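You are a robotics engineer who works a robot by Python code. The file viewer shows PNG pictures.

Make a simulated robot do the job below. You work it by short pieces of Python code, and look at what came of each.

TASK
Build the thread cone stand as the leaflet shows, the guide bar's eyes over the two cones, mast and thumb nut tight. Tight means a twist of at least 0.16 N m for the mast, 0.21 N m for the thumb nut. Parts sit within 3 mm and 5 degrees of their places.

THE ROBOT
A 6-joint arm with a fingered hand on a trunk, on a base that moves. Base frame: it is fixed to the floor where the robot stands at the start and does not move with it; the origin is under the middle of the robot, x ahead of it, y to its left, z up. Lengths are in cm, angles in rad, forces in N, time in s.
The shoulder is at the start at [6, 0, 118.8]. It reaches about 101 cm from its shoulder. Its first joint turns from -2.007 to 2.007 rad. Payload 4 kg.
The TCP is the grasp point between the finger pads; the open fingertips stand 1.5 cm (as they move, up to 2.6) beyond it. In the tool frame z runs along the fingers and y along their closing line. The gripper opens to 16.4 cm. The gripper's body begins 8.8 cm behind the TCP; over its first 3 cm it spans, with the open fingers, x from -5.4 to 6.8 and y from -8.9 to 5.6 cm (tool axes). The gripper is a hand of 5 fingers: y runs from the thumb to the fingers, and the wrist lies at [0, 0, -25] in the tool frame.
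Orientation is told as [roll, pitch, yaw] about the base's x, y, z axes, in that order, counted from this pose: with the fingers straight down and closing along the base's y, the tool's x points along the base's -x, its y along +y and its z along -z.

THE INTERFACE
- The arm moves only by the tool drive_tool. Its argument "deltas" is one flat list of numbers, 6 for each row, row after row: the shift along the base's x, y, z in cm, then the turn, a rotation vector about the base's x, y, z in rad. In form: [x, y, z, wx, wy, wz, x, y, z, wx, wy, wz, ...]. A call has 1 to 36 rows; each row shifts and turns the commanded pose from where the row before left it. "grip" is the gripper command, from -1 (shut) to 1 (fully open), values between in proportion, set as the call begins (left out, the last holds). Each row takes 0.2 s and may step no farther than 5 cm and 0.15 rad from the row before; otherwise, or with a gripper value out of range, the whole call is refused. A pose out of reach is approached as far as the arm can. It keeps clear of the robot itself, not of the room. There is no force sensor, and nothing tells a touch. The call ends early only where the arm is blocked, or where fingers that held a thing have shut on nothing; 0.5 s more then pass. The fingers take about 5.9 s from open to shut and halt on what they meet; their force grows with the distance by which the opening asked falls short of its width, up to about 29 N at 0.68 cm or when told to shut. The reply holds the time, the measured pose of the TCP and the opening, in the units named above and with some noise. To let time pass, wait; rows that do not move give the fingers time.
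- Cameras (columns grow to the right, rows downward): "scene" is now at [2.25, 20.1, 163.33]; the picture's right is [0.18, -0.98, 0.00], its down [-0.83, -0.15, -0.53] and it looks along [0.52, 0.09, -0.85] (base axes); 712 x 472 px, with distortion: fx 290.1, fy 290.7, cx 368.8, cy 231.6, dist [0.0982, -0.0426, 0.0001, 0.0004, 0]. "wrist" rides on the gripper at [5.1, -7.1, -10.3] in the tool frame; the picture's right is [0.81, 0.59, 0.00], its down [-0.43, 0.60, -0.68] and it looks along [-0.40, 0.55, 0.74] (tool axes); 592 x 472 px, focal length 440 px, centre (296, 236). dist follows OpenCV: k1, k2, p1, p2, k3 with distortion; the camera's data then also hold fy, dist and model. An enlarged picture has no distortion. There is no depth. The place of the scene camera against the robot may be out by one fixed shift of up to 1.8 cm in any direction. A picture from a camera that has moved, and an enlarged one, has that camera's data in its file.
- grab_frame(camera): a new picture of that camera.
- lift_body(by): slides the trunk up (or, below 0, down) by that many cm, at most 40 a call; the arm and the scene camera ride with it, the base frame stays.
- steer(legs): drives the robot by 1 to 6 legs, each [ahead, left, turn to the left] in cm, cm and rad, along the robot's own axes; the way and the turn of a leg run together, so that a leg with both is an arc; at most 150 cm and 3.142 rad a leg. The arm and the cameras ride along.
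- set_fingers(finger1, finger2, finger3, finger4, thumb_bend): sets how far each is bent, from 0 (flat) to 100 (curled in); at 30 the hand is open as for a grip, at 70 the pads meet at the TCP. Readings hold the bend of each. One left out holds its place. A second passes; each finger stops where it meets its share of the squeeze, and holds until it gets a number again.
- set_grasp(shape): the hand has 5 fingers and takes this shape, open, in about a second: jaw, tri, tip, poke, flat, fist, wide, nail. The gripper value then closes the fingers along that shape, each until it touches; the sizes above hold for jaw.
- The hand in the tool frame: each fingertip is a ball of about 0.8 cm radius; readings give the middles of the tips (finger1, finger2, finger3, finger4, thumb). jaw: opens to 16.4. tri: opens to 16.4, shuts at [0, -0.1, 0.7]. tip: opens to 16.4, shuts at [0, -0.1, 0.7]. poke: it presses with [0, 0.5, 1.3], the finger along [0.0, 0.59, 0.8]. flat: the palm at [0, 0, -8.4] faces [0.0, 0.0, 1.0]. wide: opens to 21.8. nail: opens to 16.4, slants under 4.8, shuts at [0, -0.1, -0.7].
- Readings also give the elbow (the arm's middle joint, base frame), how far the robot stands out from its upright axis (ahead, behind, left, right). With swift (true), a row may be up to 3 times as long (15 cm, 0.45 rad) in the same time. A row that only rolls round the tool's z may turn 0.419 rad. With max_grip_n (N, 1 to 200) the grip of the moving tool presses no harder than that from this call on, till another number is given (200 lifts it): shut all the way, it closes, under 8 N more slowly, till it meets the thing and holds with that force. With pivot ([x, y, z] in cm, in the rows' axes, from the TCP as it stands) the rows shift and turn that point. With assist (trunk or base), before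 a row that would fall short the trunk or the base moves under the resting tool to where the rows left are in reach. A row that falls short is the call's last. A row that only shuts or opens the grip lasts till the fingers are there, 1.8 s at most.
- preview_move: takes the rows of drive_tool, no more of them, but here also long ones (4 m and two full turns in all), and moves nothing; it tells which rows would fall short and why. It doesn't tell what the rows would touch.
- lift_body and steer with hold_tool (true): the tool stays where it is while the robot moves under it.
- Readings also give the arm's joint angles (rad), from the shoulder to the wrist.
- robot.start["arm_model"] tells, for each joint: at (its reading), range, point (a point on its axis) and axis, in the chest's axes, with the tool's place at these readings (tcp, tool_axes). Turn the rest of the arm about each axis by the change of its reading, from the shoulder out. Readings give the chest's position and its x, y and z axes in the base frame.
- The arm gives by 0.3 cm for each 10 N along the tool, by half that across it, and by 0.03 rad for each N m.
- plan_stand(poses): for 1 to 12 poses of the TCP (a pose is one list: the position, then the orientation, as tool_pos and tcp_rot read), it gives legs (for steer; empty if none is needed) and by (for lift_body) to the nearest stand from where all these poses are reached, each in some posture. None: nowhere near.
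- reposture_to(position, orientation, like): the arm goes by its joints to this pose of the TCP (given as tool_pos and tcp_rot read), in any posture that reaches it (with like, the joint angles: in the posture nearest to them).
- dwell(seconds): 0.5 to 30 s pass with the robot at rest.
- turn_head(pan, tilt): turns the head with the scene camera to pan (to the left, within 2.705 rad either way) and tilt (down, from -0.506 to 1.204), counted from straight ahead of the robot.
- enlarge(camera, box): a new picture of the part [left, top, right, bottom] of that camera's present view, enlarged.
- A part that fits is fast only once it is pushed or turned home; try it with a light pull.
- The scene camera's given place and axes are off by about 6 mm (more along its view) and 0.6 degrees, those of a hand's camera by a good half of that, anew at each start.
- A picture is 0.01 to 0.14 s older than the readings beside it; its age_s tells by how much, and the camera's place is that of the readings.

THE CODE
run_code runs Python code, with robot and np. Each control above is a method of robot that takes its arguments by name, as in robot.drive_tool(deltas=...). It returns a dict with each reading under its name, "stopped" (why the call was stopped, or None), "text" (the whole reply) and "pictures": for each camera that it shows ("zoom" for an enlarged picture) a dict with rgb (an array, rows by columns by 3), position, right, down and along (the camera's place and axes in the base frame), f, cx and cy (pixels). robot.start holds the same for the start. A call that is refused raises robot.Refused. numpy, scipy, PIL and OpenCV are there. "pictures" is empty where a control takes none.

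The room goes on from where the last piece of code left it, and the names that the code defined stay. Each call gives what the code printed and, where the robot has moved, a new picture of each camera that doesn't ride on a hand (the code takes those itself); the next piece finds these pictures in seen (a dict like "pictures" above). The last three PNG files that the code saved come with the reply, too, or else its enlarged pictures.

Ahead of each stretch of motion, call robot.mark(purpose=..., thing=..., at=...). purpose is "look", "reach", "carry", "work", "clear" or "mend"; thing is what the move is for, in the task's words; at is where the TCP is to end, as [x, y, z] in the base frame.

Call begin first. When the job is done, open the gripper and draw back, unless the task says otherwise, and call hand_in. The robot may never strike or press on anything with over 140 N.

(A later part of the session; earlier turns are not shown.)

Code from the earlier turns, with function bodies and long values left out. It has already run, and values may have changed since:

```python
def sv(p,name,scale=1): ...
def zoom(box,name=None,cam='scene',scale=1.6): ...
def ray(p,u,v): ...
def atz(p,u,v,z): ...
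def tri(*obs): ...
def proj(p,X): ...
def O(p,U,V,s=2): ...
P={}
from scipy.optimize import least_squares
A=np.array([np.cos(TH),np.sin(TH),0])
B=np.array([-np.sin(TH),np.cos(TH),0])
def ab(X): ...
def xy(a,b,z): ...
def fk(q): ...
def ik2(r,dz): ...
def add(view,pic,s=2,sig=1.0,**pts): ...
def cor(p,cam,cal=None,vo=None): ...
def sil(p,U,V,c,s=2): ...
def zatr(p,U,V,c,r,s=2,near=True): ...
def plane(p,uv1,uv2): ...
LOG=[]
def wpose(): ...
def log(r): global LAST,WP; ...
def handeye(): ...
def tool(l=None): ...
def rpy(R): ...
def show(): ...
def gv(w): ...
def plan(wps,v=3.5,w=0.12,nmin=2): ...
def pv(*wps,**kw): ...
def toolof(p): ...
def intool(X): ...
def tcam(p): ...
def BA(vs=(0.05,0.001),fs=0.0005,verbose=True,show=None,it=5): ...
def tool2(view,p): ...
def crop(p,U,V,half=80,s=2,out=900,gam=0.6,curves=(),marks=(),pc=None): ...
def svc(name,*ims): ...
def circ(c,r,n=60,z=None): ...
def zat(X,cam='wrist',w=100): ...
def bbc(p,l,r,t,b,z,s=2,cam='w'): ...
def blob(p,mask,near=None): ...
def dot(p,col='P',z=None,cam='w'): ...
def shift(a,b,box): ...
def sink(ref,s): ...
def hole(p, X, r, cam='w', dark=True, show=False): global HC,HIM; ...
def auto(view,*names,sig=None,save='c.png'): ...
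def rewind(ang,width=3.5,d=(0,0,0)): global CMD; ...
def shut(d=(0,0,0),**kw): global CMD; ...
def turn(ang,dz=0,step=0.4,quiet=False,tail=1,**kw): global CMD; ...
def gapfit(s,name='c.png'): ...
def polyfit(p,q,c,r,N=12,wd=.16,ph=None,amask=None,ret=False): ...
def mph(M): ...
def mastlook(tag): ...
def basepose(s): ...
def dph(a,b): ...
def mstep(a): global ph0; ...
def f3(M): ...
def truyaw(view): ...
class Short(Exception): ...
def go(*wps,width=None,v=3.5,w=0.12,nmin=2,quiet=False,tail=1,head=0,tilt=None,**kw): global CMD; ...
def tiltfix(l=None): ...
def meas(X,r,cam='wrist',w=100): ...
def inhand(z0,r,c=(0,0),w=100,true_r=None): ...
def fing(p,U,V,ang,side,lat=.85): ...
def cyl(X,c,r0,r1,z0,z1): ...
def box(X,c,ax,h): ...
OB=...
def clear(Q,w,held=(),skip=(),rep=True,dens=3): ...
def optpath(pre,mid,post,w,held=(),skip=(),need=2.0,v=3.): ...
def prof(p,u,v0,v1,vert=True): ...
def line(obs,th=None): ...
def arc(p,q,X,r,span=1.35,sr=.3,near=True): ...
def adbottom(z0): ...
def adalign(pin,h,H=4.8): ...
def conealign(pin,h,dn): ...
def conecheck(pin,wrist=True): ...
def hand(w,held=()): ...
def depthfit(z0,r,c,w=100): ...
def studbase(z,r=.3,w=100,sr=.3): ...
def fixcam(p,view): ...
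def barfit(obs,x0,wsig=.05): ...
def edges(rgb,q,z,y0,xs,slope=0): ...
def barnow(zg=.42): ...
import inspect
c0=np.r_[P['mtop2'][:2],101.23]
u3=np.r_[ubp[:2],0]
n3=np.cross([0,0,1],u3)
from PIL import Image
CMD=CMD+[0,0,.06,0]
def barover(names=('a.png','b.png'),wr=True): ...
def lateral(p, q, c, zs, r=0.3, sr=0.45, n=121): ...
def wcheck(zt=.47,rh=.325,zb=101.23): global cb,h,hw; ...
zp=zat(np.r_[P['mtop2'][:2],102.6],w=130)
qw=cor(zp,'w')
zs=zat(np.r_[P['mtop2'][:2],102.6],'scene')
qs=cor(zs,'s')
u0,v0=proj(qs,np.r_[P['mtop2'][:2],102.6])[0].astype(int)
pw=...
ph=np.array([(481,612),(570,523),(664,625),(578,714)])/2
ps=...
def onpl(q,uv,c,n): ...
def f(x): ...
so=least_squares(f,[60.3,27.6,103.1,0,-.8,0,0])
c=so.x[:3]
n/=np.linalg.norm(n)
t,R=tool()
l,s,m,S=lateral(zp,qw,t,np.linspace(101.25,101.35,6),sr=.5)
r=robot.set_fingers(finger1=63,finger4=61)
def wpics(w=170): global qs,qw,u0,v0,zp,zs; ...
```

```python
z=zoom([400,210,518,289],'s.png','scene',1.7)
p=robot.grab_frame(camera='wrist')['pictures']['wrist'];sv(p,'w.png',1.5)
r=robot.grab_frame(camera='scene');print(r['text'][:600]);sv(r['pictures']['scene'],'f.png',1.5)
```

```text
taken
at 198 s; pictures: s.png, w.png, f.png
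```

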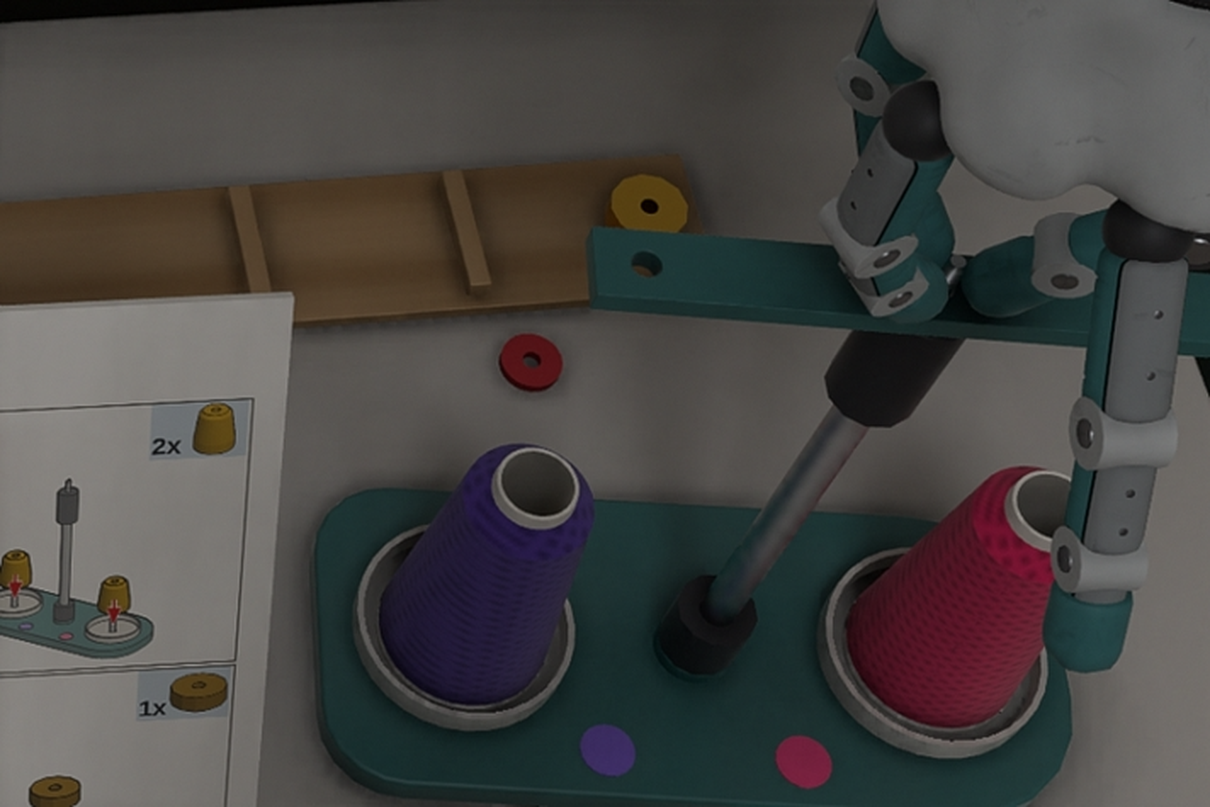

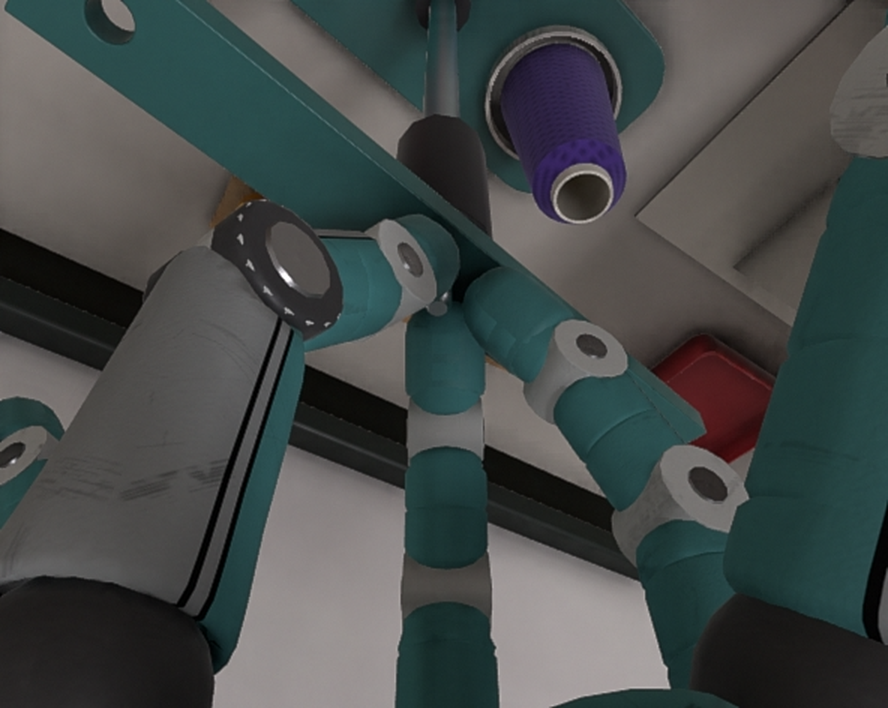

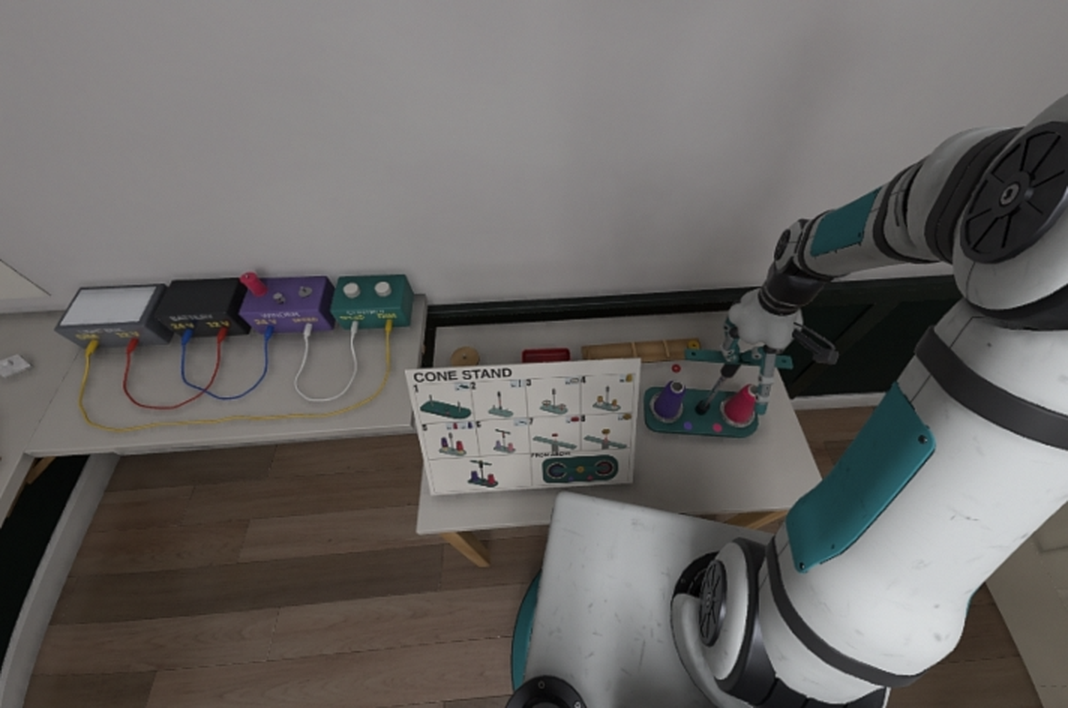

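```python
q=cor(z,'s');Wn=atz(q,531/1.7,360/1.7,76.38);print(Wn,ab(Wn))
X,zz,uv,im=meas(Wn,.325,'scene');X2,zz,uv,im2=meas(X,1.1,'scene');svc('a.png',im,im2);print(ab(X),ab(X2))
Wn=X
for nm,(u,v,zh) in dict(tray1=(300,318,76.58),tray2=(585,301,76.58),base1=(400,490,77.2),base2=(700,504,77.2)).items(): print(nm,ab(atz(q,u/1.7,v/1.7,zh)))
for s_ in (1,-1): print('bar end',ab(c0+s_*9.175*u3-1.075*n3))
print(ab(np.r_[P['pinL'][:2],0]),ab(np.r_[P['pinR'][:2],0]))
for y in np.arange(-3.2,1.4,.2):
    print(round(y,2),end=' ');clear(np.array([[*Wn[:2],106,y],[*Wn[:2],76.9,y]]),3.4,dens=40)
print(robot.start['arm_model'])
```

```text
[70.109 34.609 76.38 ] [78.051  4.6   76.38 ]
   fit [70.111 34.56  76.38 ] d [ 0.002 -0.049  0.   ] r 0.321 mad 0.0021 n 72
   fit [70.102 34.56  76.38 ] d [-0.01 -0.    0.  ] r 1.095 mad 0.0035 n 72
[78.034  4.554 76.38 ] [78.025  4.558 76.38 ]
tray1 [80.238 12.648 76.58 ]
tray2 [80.236  2.185 76.58 ]
base1 [72.809 10.546 77.2  ]
base2 [71.563  0.272 77.2  ]
bar end [ 68.484  10.926 101.23 ]
bar end [ 66.115  -7.271 101.23 ]
[67.228  9.684  0.   ] [65.208 -5.772  0.   ]
-3.2 clear: {'pinL': (2.4, 0.9), 'adL': (0.9, 1.0), 'conePp': (0.12, 1.0), 'barp': (1.02, 0.3)} rows 1
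-3.0 clear: {'pinL': (0.22, 0.8), 'adL': (-1.34, 1.0), 'conePp': (-2.13, 1.0), 'barp': (-0.99, 0.2)} rows 1
-2.8 clear: {'pinL': (-0.45, 0.8), 'adL': (-2.03, 1.0), 'conePp': (-2.76, 1.0), 'barp': (-1.32, 0.3)} rows 1
-2.6 clear: {'rod': (2.9, 0.2), 'head': (2.2, 0.3), 'foot': (2.2, 1.0), 'pinL': (1.78, 0.9), 'adL': (0.24, 1.0), 'conePp': (-0.54, 1.0), 'barp': (-1.33, 0.3), 'tstud': (3.19, 0.2)} rows 1
-2.4 clear: {'rod': (0.73, 0.2), 'head': (0.03, 0.3), 'foot': (0.03, 1.0), 'adL': (2.46, 1.0), 'conePp': (1.65, 1.0), 'barp': (-1.33, 0.3), 'tstud': (1.02, 0.2)} rows 1
-2.2 clear: {'rod': (-1.27, 0.2), 'head': (-1.97, 0.3), 'foot': (-1.97, 1.0), 'barp': (-1.29, 0.2), 'tstud': (-0.97, 0.2)} rows 1
-2.0 clear: {'rod': (0.98, 0.2), 'head': (0.28, 0.3), 'foot': (0.28, 1.0), 'adR': (2.79, 1.0), 'coneRp': (2.03, 1.0), 'conePp': (3.33, 1.0), 'barp': (-0.73, 0.2), 'tstud': (1.28, 0.2)} rows 1
-1.8 clear: {'rod': (3.14, 0.2), 'head': (2.44, 0.3), 'foot': (2.44, 1.0), 'pinR': (3.32, 0.8), 'adR': (1.66, 1.0), 'coneRp': (0.9, 1.0), 'conePp': (2.78, 1.0), 'barp': (0.72, 0.2), 'tstud': (3.44, 0.2)} rows 1
-1.6 clear: {'adR': (2.07, 1.0), 'adL': (3.45, 1.0), 'coneRp': (1.3, 1.0), 'conePp': (2.61, 1.0), 'barp': (2.52, 0.2)} rows 1
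-1.4 clear: {'coneRp': (2.96, 1.0), 'conePp': (0.95, 1.0), 'barp': (1.35, 0.6)} rows 1
-1.2 clear: {'pinL': (2.31, 1.0), 'conePp': (-0.76, 1.0), 'barp': (-0.03, 0.6)} rows 1
-1.0 clear: {'pinL': (1.76, 1.0), 'conePp': (-1.68, 1.0), 'barp': (-0.82, 0.6)} rows 1
-0.8 clear: {'rod': (3.04, 0.5), 'head': (2.34, 0.6), 'pinL': (2.18, 1.0), 'adL': (2.15, 1.0), 'conePp': (-0.96, 1.0), 'barp': (-1.25, 0.6), 'tstud': (3.32, 0.5)} rows 1
-0.6 clear: {'rod': (1.25, 0.5), 'head': (0.55, 0.6), 'pinL': (1.48, 0.8), 'adL': (-0.08, 1.0), 'conePp': (-0.87, 1.0), 'barp': (-1.31, 0.6), 'tstud': (1.54, 0.5)} rows 1
-0.4 clear: {'rod': (0.02, 0.5), 'head': (-0.68, 0.6), 'pinL': (-0.79, 0.8), 'adL': (-2.3, 1.0), 'conePp': (-3.04, 0.9), 'barp': (-1.29, 0.2), 'tstud': (0.3, 0.5)} rows 1
-0.2 clear: {'rod': (0.24, 0.5), 'head': (-0.46, 0.6), 'foot': (3.41, 1.0), 'pinL': (0.53, 0.8), 'adL': (-1.08, 1.0), 'conePp': (-1.82, 1.0), 'barp': (-1.33, 0.3), 'tstud': (0.53, 0.5)} rows 1
0.0 clear: {'rod': (1.7, 0.5), 'head': (1.0, 0.6), 'foot': (1.27, 1.0), 'pinL': (2.71, 0.9), 'adL': (1.22, 1.0), 'coneRp': (3.02, 1.0), 'conePp': (0.43, 1.0), 'barp': (-1.33, 0.3), 'tstud': (1.99, 0.5)} rows 1
0.2 clear: {'rod': (-0.26, 0.2), 'head': (-0.96, 0.2), 'foot': (-0.96, 0.9), 'adL': (3.39, 1.0), 'coneRp': (2.86, 1.0), 'conePp': (2.58, 1.0), 'barp': (-1.31, 0.3), 'tstud': (0.03, 0.2)} rows 1
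0.4 clear: {'rod': (-0.31, 0.2), 'head': (-1.01, 0.2), 'foot': (-1.01, 0.9), 'coneRp': (3.1, 1.0), 'barp': (-1.02, 0.2), 'tstud': (-0.0, 0.2)} rows 1
0.6 clear: {'rod': (1.93, 0.2), 'head': (1.23, 0.3), 'foot': (1.23, 1.0), 'adR': (2.15, 1.0), 'coneRp': (1.39, 1.0), 'conePp': (3.05, 1.0), 'barp': (-0.15, 0.2), 'tstud': (2.23, 0.2)} rows 1
0.8 clear: {'head': (3.36, 0.3), 'foot': (3.37, 1.0), 'pinR': (3.29, 0.8), 'adR': (1.64, 1.0), 'adL': (3.5, 1.0), 'coneRp': (0.88, 1.0), 'conePp': (2.66, 1.0), 'barp': (1.46, 0.2)} rows 1
1.0 clear: {'adR': (2.68, 1.0), 'adL': (3.5, 1.0), 'coneRp': (1.92, 1.0), 'conePp': (2.66, 1.0), 'barp': (3.38, 0.2)} rows 1
1.2 clear: {'conePp': (3.06, 1.0)} rows 1
{'at': [0.15568, 0.21398, 0.0, 1.93068, -0.00017, 0.99693, -1.72648], 'range': [[-1.95477, 1.95477], [-0.31416, 2.70526], [0.0, 0.0], [0.03491, 2.56563], [-2.86234, 2.86234], [-1.41372, 1.41372], [-3.00197, 3.00197]], 'point': [[5.87, -0.07, -9.96], [5.86, -0.07, 0.04], [8.07, -0.43, 10.38], [16.99, -1.85, 33.7], [29.81, -3.86, 29.96], [52.63, -7.43, 15.06], [52.64, -7.42, 8.06]], 'axis': [[0.0012, 0.0006, -1.0], [0.1551, 0.9879, 0.0008], [0.0, 0.0, 0.0], [0.1551, 0.9879, 0.0008], [0.8303, -0.1299, -0.542], [0.155, 0.9879, 0.0007], [0.0012, 0.0005, -1.0]], 'slides': [False, False, False, False, False, False, False], 'tcp': [52.66, -7.41, -9.94], 'tool_axes': [[-1.0, 0.0, -0.0012], [0.0, 1.0, 0.0005], [0.0012, 0.0005, -1.0]]}
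at 198 s; pictures: a.png
```

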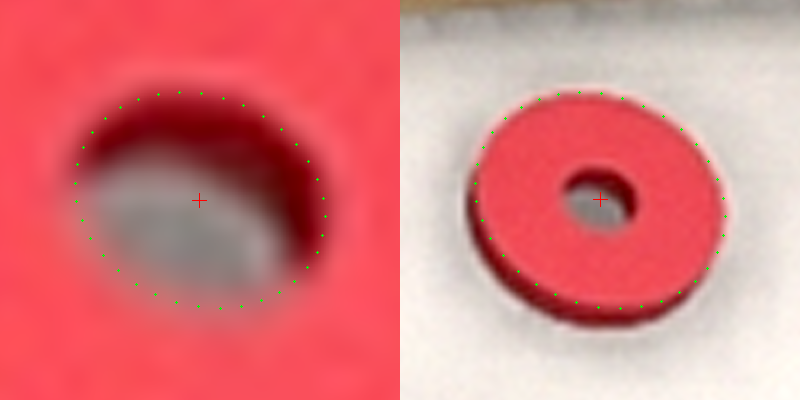

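```python
robot.mark(purpose='mend',thing='washer',at=[*Wn[:2],76.3])
go(CMD+[0,0,3.6,0],width=4,head=1,v=2,tail=0,max_grip_n=10)
r=robot.set_grasp(shape='nail');log(r);print(r['bend'],r['fingertips'])
r=go([*Wn[:2],105,1.05],width=3.2,v=1.5,w=.08)
print(r['text'])
sv(WP,'w.png',1.5);z=zoom([440,160,590,260],'s.png','scene',1.6)
```

```text
t 200.4 tool [ 60.053  27.776 106.497] rpy [-0.0025, 0.0011, 0.0507] | read [60.05, 27.79, 106.48] [-0.006, 0.002, 0.052] w 3.98 stop None
   cmd [ 59.993  27.621 106.58    0.05 ] q [0.136, 0.243, 0.0, 2.138, -0.003, 0.761, -1.606] trunk [-77.6, 21.4]
[0.0, 31.0, 30.0, 8.0, 32.0] [[11.33, -3.75, -1.11], [5.19, 7.12, 0.71], [-5.23, 7.2, 0.79], [-10.89, -3.5, -0.69], [-0.02, -8.92, 0.64]]
t 205.0 tool [ 70.257  34.507 104.963] rpy [-0.0076, -0.0032, 1.0463] | read [70.15, 34.5, 104.91] [-0.009, -0.003, 1.047] w 3.08 stop None
   cmd [ 70.111  34.56  105.      1.05 ] q [0.014, 0.501, 0.0, 1.791, -0.002, 0.84, -2.478] trunk [-77.6, 21.4]
clock: 205.0
tool_pos: [70.15, 34.5, 104.91]
tcp_rot: [-0.009, -0.003, 1.047]
grip_width: 3.08
shape: nail
bend: [9.0, 70.0, 70.0, 8.0, 56.0]
fingertips: [[10.8, -3.54, -0.7], [1.3, 1.78, -0.85], [-1.31, 1.83, -0.77], [-10.89, -3.5, -0.69], [0.01, -2.34, -0.8]]
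joint angles: [0.014, 0.501, 0.0, 1.791, -0.002, 0.84, -2.478]
elbow: [36.99, 29.77, 154.07]
joints allow a turn about the tool's z of: [5.411, -0.524]
trunk travel left (down, up): [-77.6, 21.4]
robot x, y, heading: [10.96, 26.19, 0.15]
stands out: [70.6, 34.2, 30.8, 31.0]
chest position: [11.24, 26.32, 124.72]
chest axes: [[0.9887, 0.1502, -0.0016], [-0.1502, 0.9887, -0.0008], [0.0015, 0.0011, 1.0]]
head pan, tilt: [0.178, 1.007]
at 205 s; pictures: scene, w.png, s.png
```

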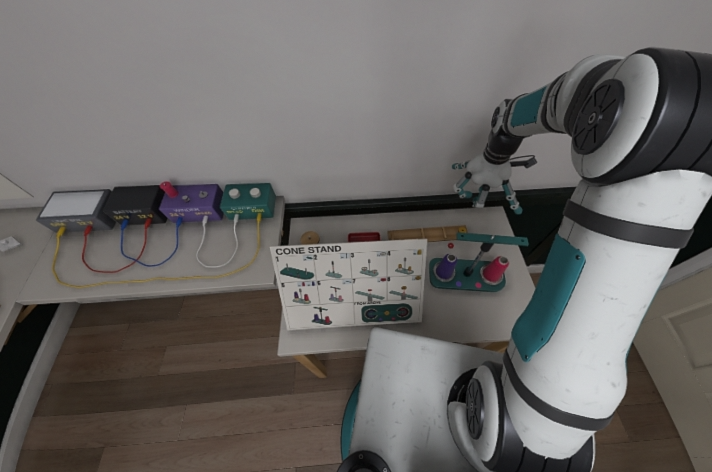

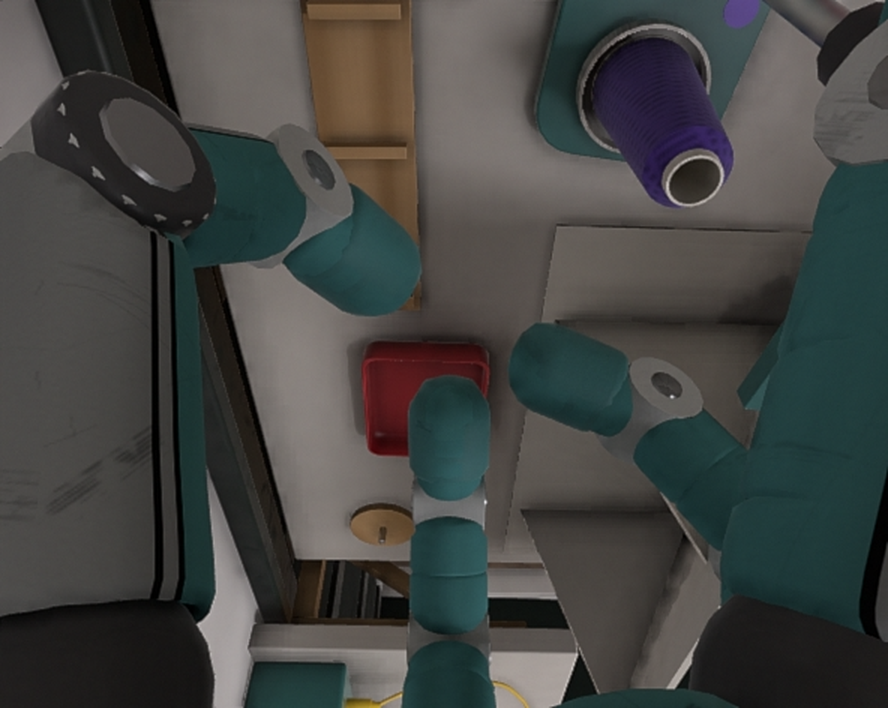

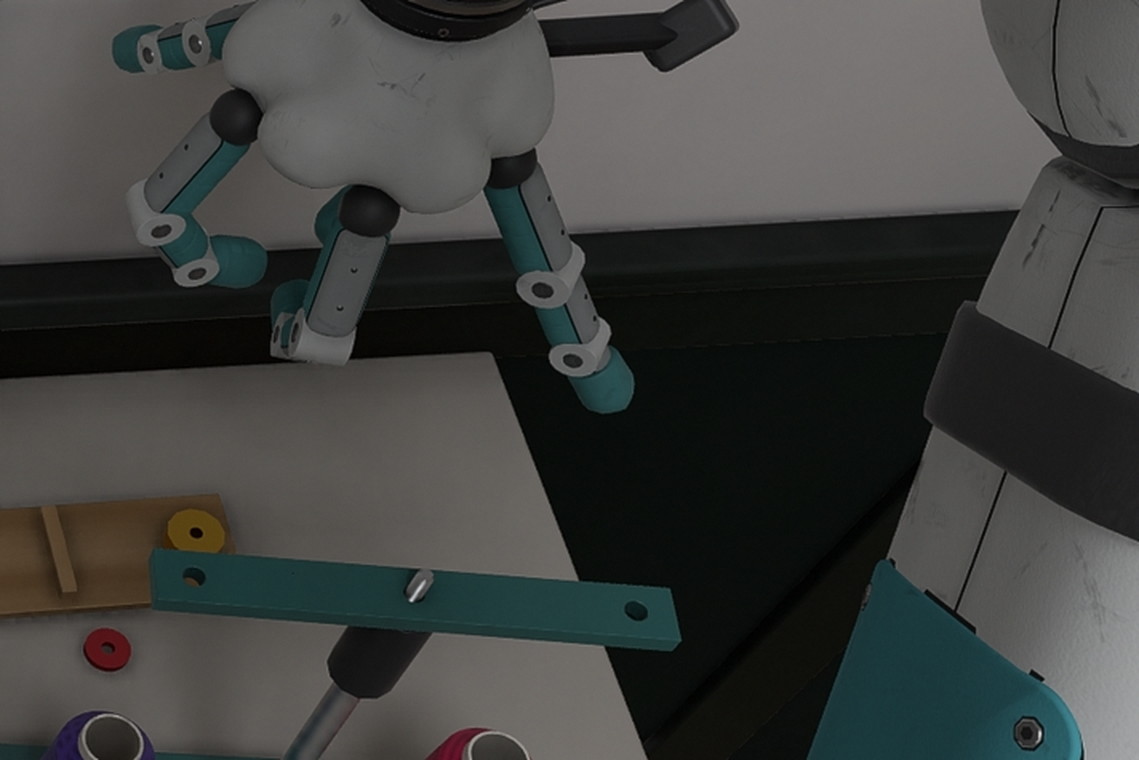

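```python
zt=zoom([130,60,330,220],None,'wrist');zf=zoom([320,180,520,340],None,'wrist')
for z_,nm in((zt,'a.png'),(zf,'b.png')): Image.fromarray(np.clip(z_['rgb'].astype(float)*1.8,0,255).astype(np.uint8)).resize((1184,944),Image.BICUBIC).save(nm)
zb=zoom([415,215,533,294],None,'scene');Image.fromarray(np.clip(zb['rgb'].astype(float)*1.8,0,255).astype(np.uint8)).resize((1424,950),Image.BICUBIC).save('c.png')
print({k:np.round(v,2) for k,v in P.items()})
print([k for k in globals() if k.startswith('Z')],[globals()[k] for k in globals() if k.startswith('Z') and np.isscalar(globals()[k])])
```

```text
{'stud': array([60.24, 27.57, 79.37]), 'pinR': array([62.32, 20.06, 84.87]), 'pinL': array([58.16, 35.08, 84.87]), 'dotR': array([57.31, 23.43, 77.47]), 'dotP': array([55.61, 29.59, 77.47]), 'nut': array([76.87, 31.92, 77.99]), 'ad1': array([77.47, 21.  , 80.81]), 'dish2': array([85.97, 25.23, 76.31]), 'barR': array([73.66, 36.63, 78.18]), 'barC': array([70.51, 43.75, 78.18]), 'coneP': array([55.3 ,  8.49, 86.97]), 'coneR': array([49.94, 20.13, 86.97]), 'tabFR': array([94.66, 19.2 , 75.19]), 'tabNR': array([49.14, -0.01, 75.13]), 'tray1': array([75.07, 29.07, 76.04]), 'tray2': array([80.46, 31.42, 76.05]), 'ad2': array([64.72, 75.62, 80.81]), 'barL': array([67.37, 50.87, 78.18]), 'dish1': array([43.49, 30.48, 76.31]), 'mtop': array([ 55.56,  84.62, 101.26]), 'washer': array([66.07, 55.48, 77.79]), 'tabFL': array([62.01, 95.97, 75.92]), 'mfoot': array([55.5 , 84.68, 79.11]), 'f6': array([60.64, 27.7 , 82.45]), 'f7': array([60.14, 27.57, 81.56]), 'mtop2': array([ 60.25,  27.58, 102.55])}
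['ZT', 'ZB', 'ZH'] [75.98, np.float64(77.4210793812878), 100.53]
at 205 s; pictures: a.png, b.png, c.png
```

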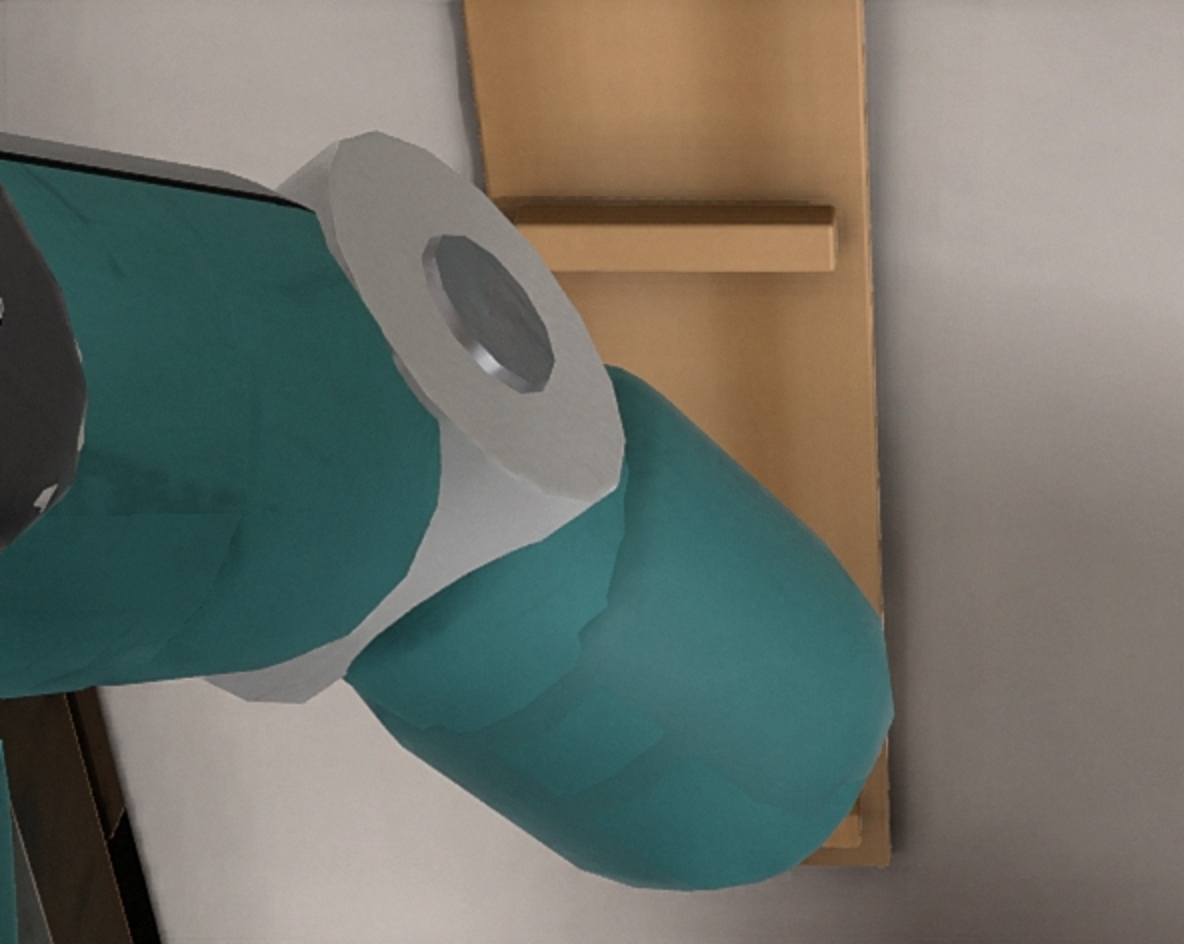

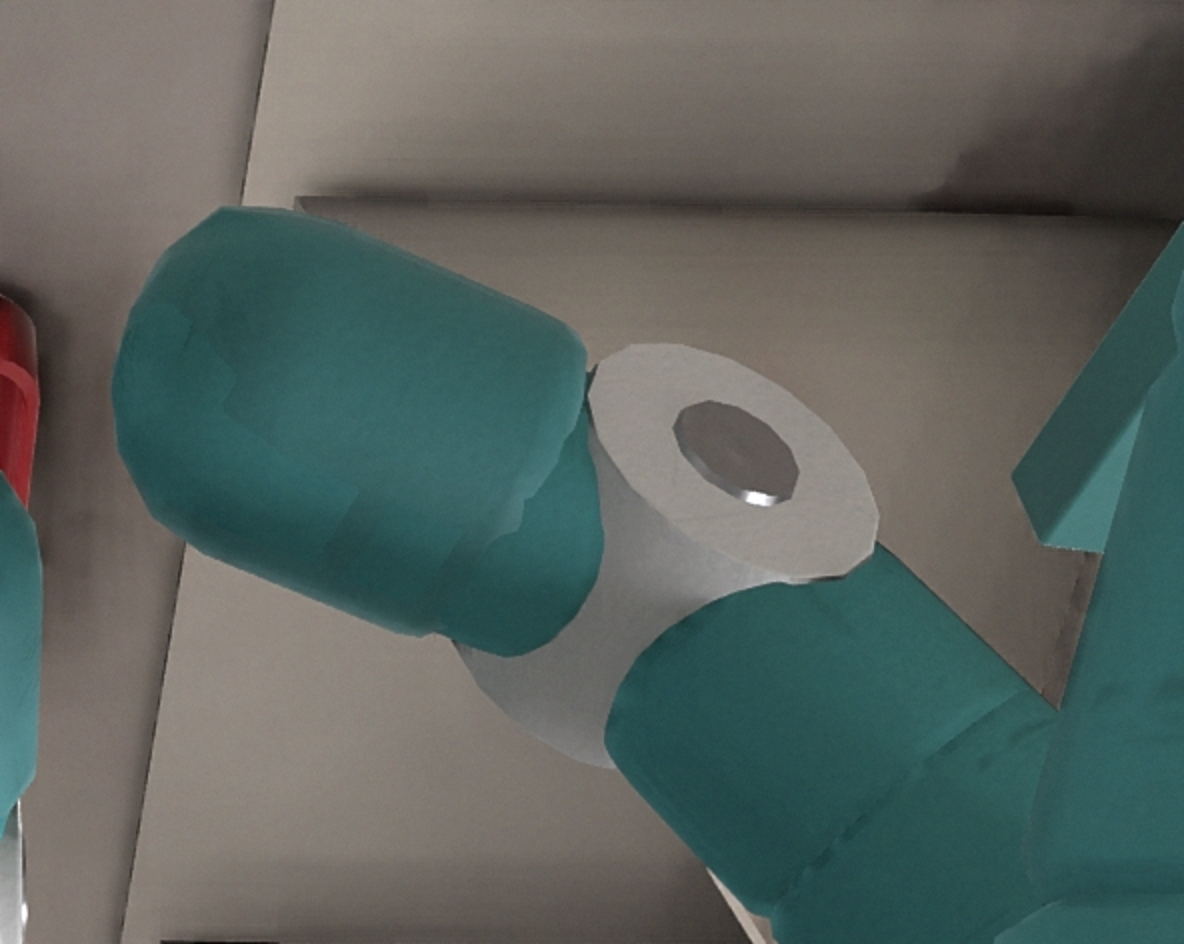

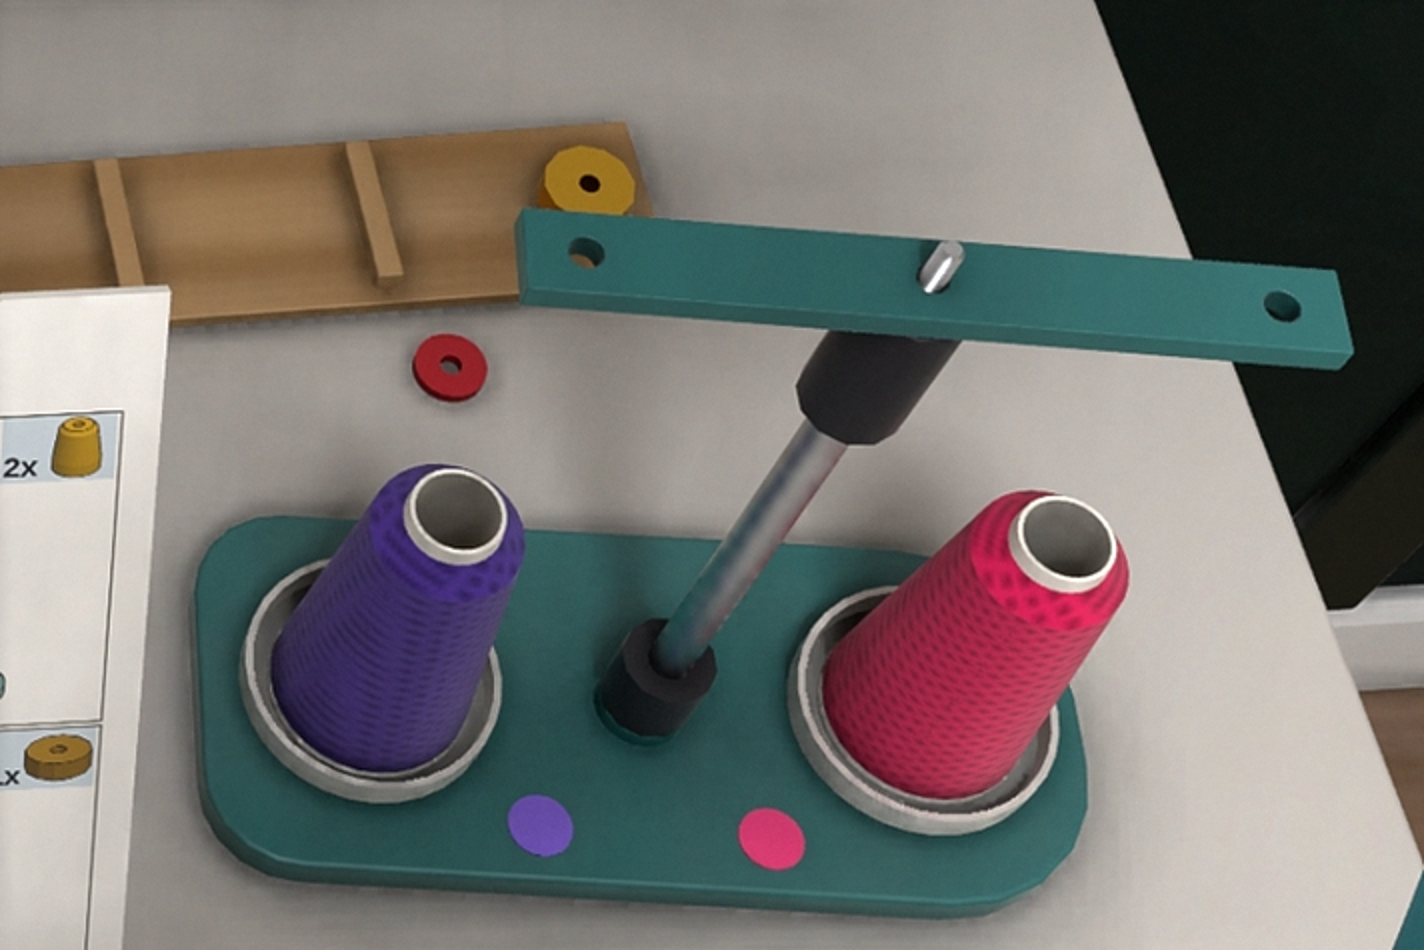

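```python
def knuck(z_,uv,ang,offs=(.9,1.0,1.1,1.2)):
    q=tcam(z_);o,d=ray(q,uv[0]/2,uv[1]/2);e=np.array([np.cos(ang),np.sin(ang),0]);s=np.array([-e[1],e[0],0]);s*=np.sign(o@s)
    for k in offs:
        X=o+d*(k-o@s)/(d@s);print('   off',k,'r',(X@e).round(2),'z',X[2].round(2))
print('thumb pin');knuck(zt,(497,313),-np.pi/2)
print('f2 pin');knuck(zf,(738,447),np.radians(54))
print('thumb disc ends');knuck(zt,(365,132),-np.pi/2,(1.,));knuck(zt,(590,500),-np.pi/2,(1.,));knuck(zt,(300,702),-np.pi/2,(-1.,))
q=cor(zb,'s')
for nm,(u,v,zh) in dict(tray1=(175,318,76.58),tray2=(515,294,76.58),tray1b=(175,326,75.98),tray2b=(515,303,75.98),trayfar=(626,123,76.58),trayfar2=(100,160,76.58),rib1=(380,277,77.37),rib2=(402,275,77.37),base1=(300,517,77.42),base2=(700,541,77.42),base3=(900,553,77.42),base4=(1088,785,77.42),base5=(193,590,77.42),tab1=(1100,10,75.98),tab2=(1420,865,75.98)).items(): print(nm,ab(atz(q,u/2,v/2,zh)))
X,zz,uv,im=meas(Wn,.325,'scene');print(ab(X))
for s_ in(1,-1):
    X,z,uv,im=meas(c0+s_*7.79*u3-s_*.25*n3,.403,'scene');print('eye',X,'perp',np.cross(u3,X-c0)[2],'along',u3@(X-c0))
```

```text
thumb pin
   off 0.9 r 4.43 z -1.49
   off 1.0 r 4.49 z -1.7
   off 1.1 r 4.55 z -1.91
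   off 1.2 r 4.62 z -2.12
f2 pin
   off 0.9 r 4.19 z -1.43
   off 1.0 r 4.1 z -1.55
   off 1.1 r 4.01 z -1.67
   off 1.2 r 3.91 z -1.79
thumb disc ends
   off 1.0 r 5.22 z -1.48
   off 1.0 r 3.9 z -2.2
   off -1.0 r 3.62 z -1.49
tray1 [80.137 12.743 76.58 ]
tray2 [80.265  2.125 76.58 ]
tray1b [80.19  12.631 75.98 ]
tray2b [80.282  1.969 75.98 ]
trayfar [86.243 -2.81  76.58 ]
trayfar2 [86.008 14.109 76.58 ]
rib1 [80.703  6.424 77.37 ]
rib2 [80.728  5.736 77.37 ]
base1 [72.718 10.468 77.42 ]
base2 [71.14  -1.083 77.42 ]
base3 [70.356 -6.821 77.42 ]
base4 [ 62.872 -10.06   77.42 ]
base5 [70.587 14.029 77.42 ]
tab1 [ 89.898 -19.57   75.98 ]
tab2 [ 60.411 -19.403  75.98 ]
   fit [70.116 34.556 76.38 ] d [ 0.005 -0.004  0.   ] r 0.32 mad 0.0025 n 72
[78.036  4.548 76.38 ]
   fit [ 58.353  35.134 101.23 ] d [-0.057 -0.024  0.   ] r 0.4 mad 0.0049 n 72
eye [ 58.353  35.134 101.23 ] perp -0.18904112218783742 along 7.781940037735379
   fit [ 62.062  19.977 101.23 ] d [-0.025 -0.033  0.   ] r 0.401 mad 0.003 n 72
eye [ 62.062  19.977 101.23 ] perp 0.28321586646024577 along -7.815184866667039
at 205 s; pictures: 693_zoom.png, 695_zoom.png, 697_zoom.png
```

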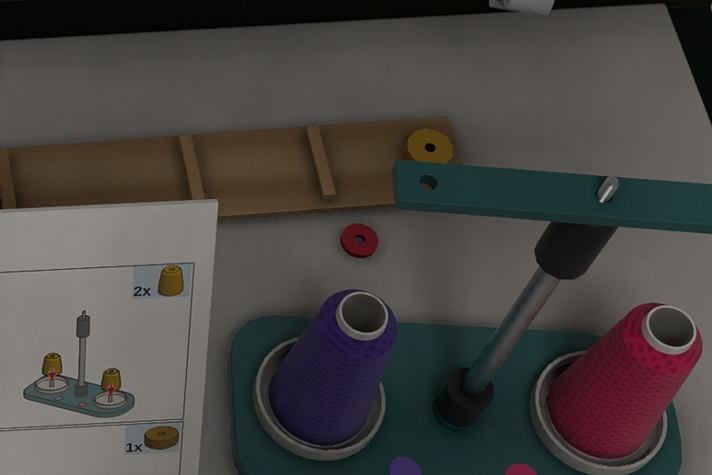

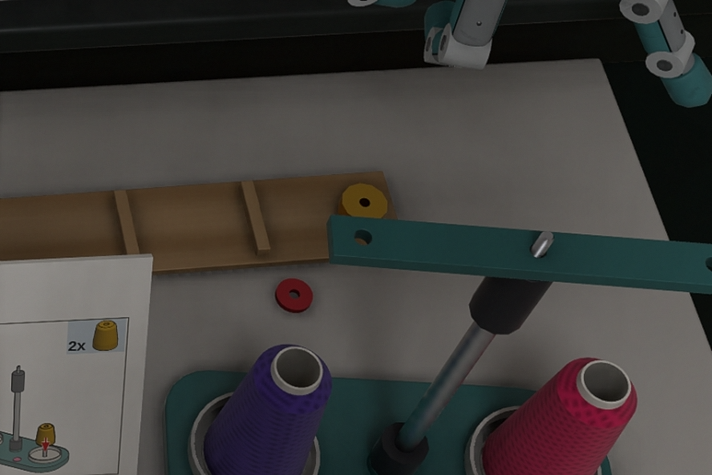

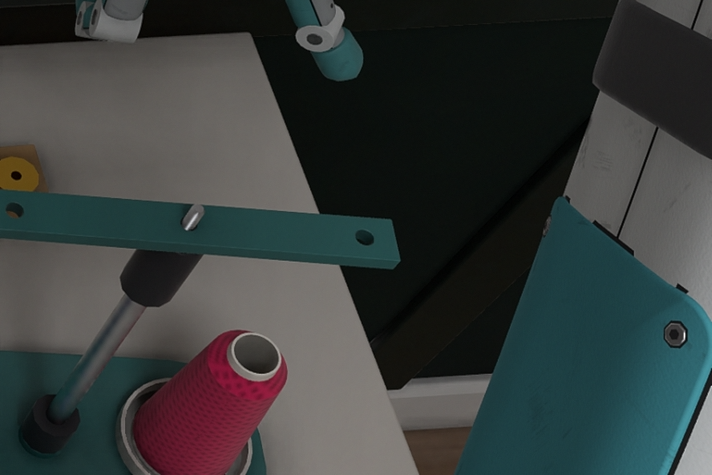

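```python
OB['basep']=lambda X:box(X,np.r_[P['stud'][:2],76.7],[u3,n3,[0,0,1]],np.array([12.6,5.3,.72]))
OB['tray']=lambda X:box(X,xy(83.22,12.2,76.28),[np.r_[A[:2],0],np.r_[B[:2],0],[0,0,1]],np.array([3.0,15.1,.3]))
r=robot.set_fingers(finger1=0,finger2=64,finger3=64,thumb_bend=64);log(r);print(r['bend'],r['fingertips'])
T=Wn[:2]-.08*np.array(A)[:2]
clear(np.array([CMD,[*T,100,1.03],[*T,80,1.0],[*T,77.6,1.0]]),2.8,dens=20)
r=go([*T,100,1.03],[*T,79.6,1.0],v=3);print(r['bend'],r['fingertips'])
X,z,uv,im=meas(Wn,.325,'wrist');X2,z,uv,im=meas(X,1.1,'wrist',130);print(intool(X),X-tool()[0]);sv(WP,'w.png',1.5)
z=zoom([415,195,555,288],'s.png','scene',1.6)
```

```text
[9.0, 72.0, 72.0, 9.0, 64.0] [[10.8, -3.54, -0.7], [0.82, 1.21, -0.48], [-0.82, 1.26, -0.51], [-10.73, -3.49, -0.63], [0.02, -1.18, -0.29]]
clear: {'adR': (2.67, 3.0), 'coneRp': (1.89, 3.0), 'conePp': (2.86, 3.0), 'basep': (0.48, 3.0), 'tray': (0.21, 3.0)} rows 3
t 209.1 tool [69.928 34.367 79.608] rpy [-0.0053, -0.0011, 0.9988] | read [69.96, 34.35, 79.65] [-0.005, -0.001, 0.997] w 9.53 stop None
   cmd [70.038 34.529 79.6    1.   ] q [0.014, 1.03, 0.0, 1.669, -0.007, 0.436, -2.426] trunk [-77.6, 21.4]
[9.0, 64.0, 64.0, 8.0, 64.0] [[10.8, -3.54, -0.7], [1.23, 1.6, 0.69], [-1.19, 1.6, 0.73], [-10.94, -3.46, -0.69], [0.05, -2.01, 0.68]]
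   fit [70.112 34.561 76.38 ] d [0.    0.001 0.   ] r 0.327 mad 0.0022 n 72
   fit [70.114 34.56  76.38 ] d [ 0.002 -0.001  0.   ] r 1.09 mad 0.0027 n 72
[-0.26  -0.032  3.228] [ 0.184  0.194 -3.228]
at 209 s; pictures: scene, w.png, s.png
```

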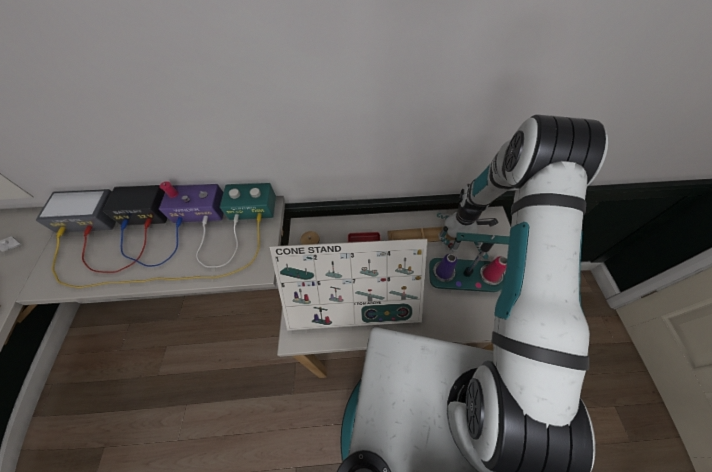

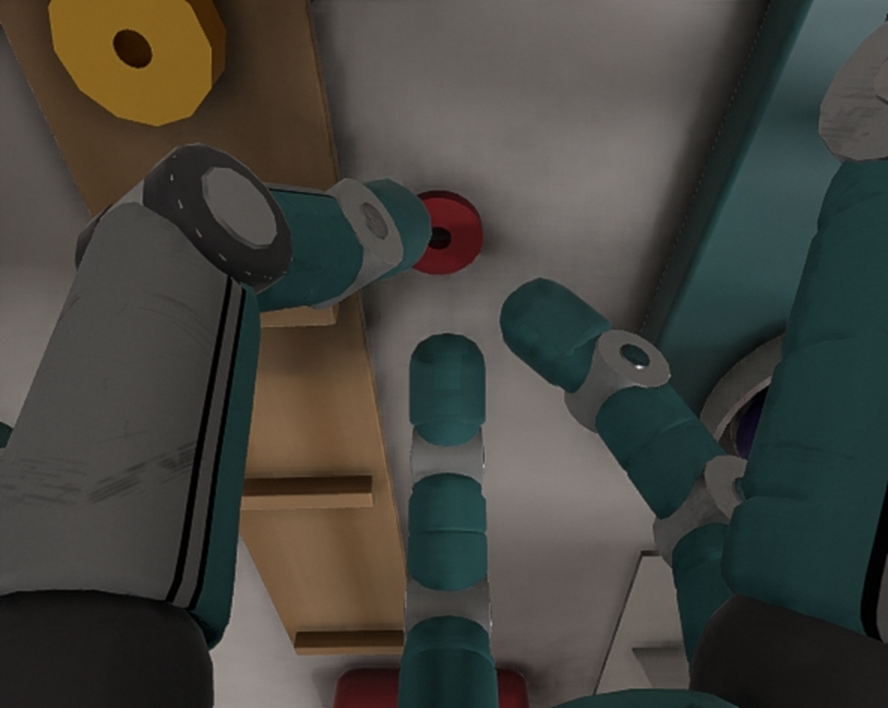

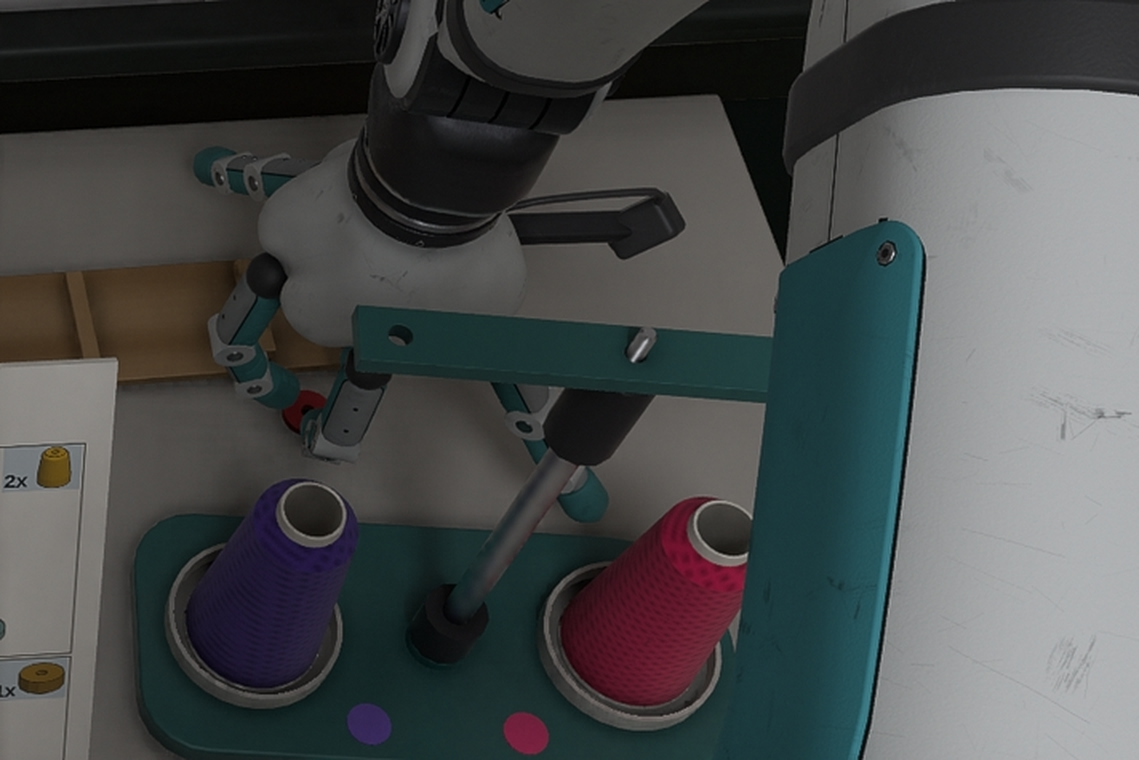

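```python
r=go(CMD+[.17,.18,-.8,.07],[CMD[0]+.17,CMD[1]+.18,77.72,1.07],v=.6);print(r['bend'],r['fingertips'])
X,z,uv,im=meas(Wn,.325,'wrist');X2,z,uv,im=meas(X,1.1,'wrist',130);print(intool(X),X-tool()[0]);sv(WP,'w.png',1.5);sv(z,'a.png',1.3)
```

```text
t 210.6 tool [70.128 34.495 77.826] rpy [-0.0055, 0.003, 1.065] | read [70.09, 34.54, 77.75] [-0.006, 0.003, 1.067] w 9.55 stop None
   cmd [70.208 34.709 77.72   1.07 ] q [0.012, 1.08, 0.0, 1.63, -0.012, 0.428, -2.487] trunk [-77.6, 21.4]
[9.0, 64.0, 64.0, 8.0, 64.0] [[10.8, -3.54, -0.7], [1.23, 1.6, 0.69], [-1.19, 1.6, 0.73], [-10.94, -3.46, -0.69], [0.05, -2.01, 0.68]]
   fit [70.096 34.618 76.38 ] d [-0.015  0.058  0.   ] r 0.33 mad 0.002 n 72
   fit [70.097 34.616 76.38 ] d [ 0.001 -0.002  0.   ] r 1.098 mad 0.0025 n 72
[-0.096  0.095  1.445] [-0.032  0.123 -1.446]
at 211 s; pictures: scene, w.png, a.png
```

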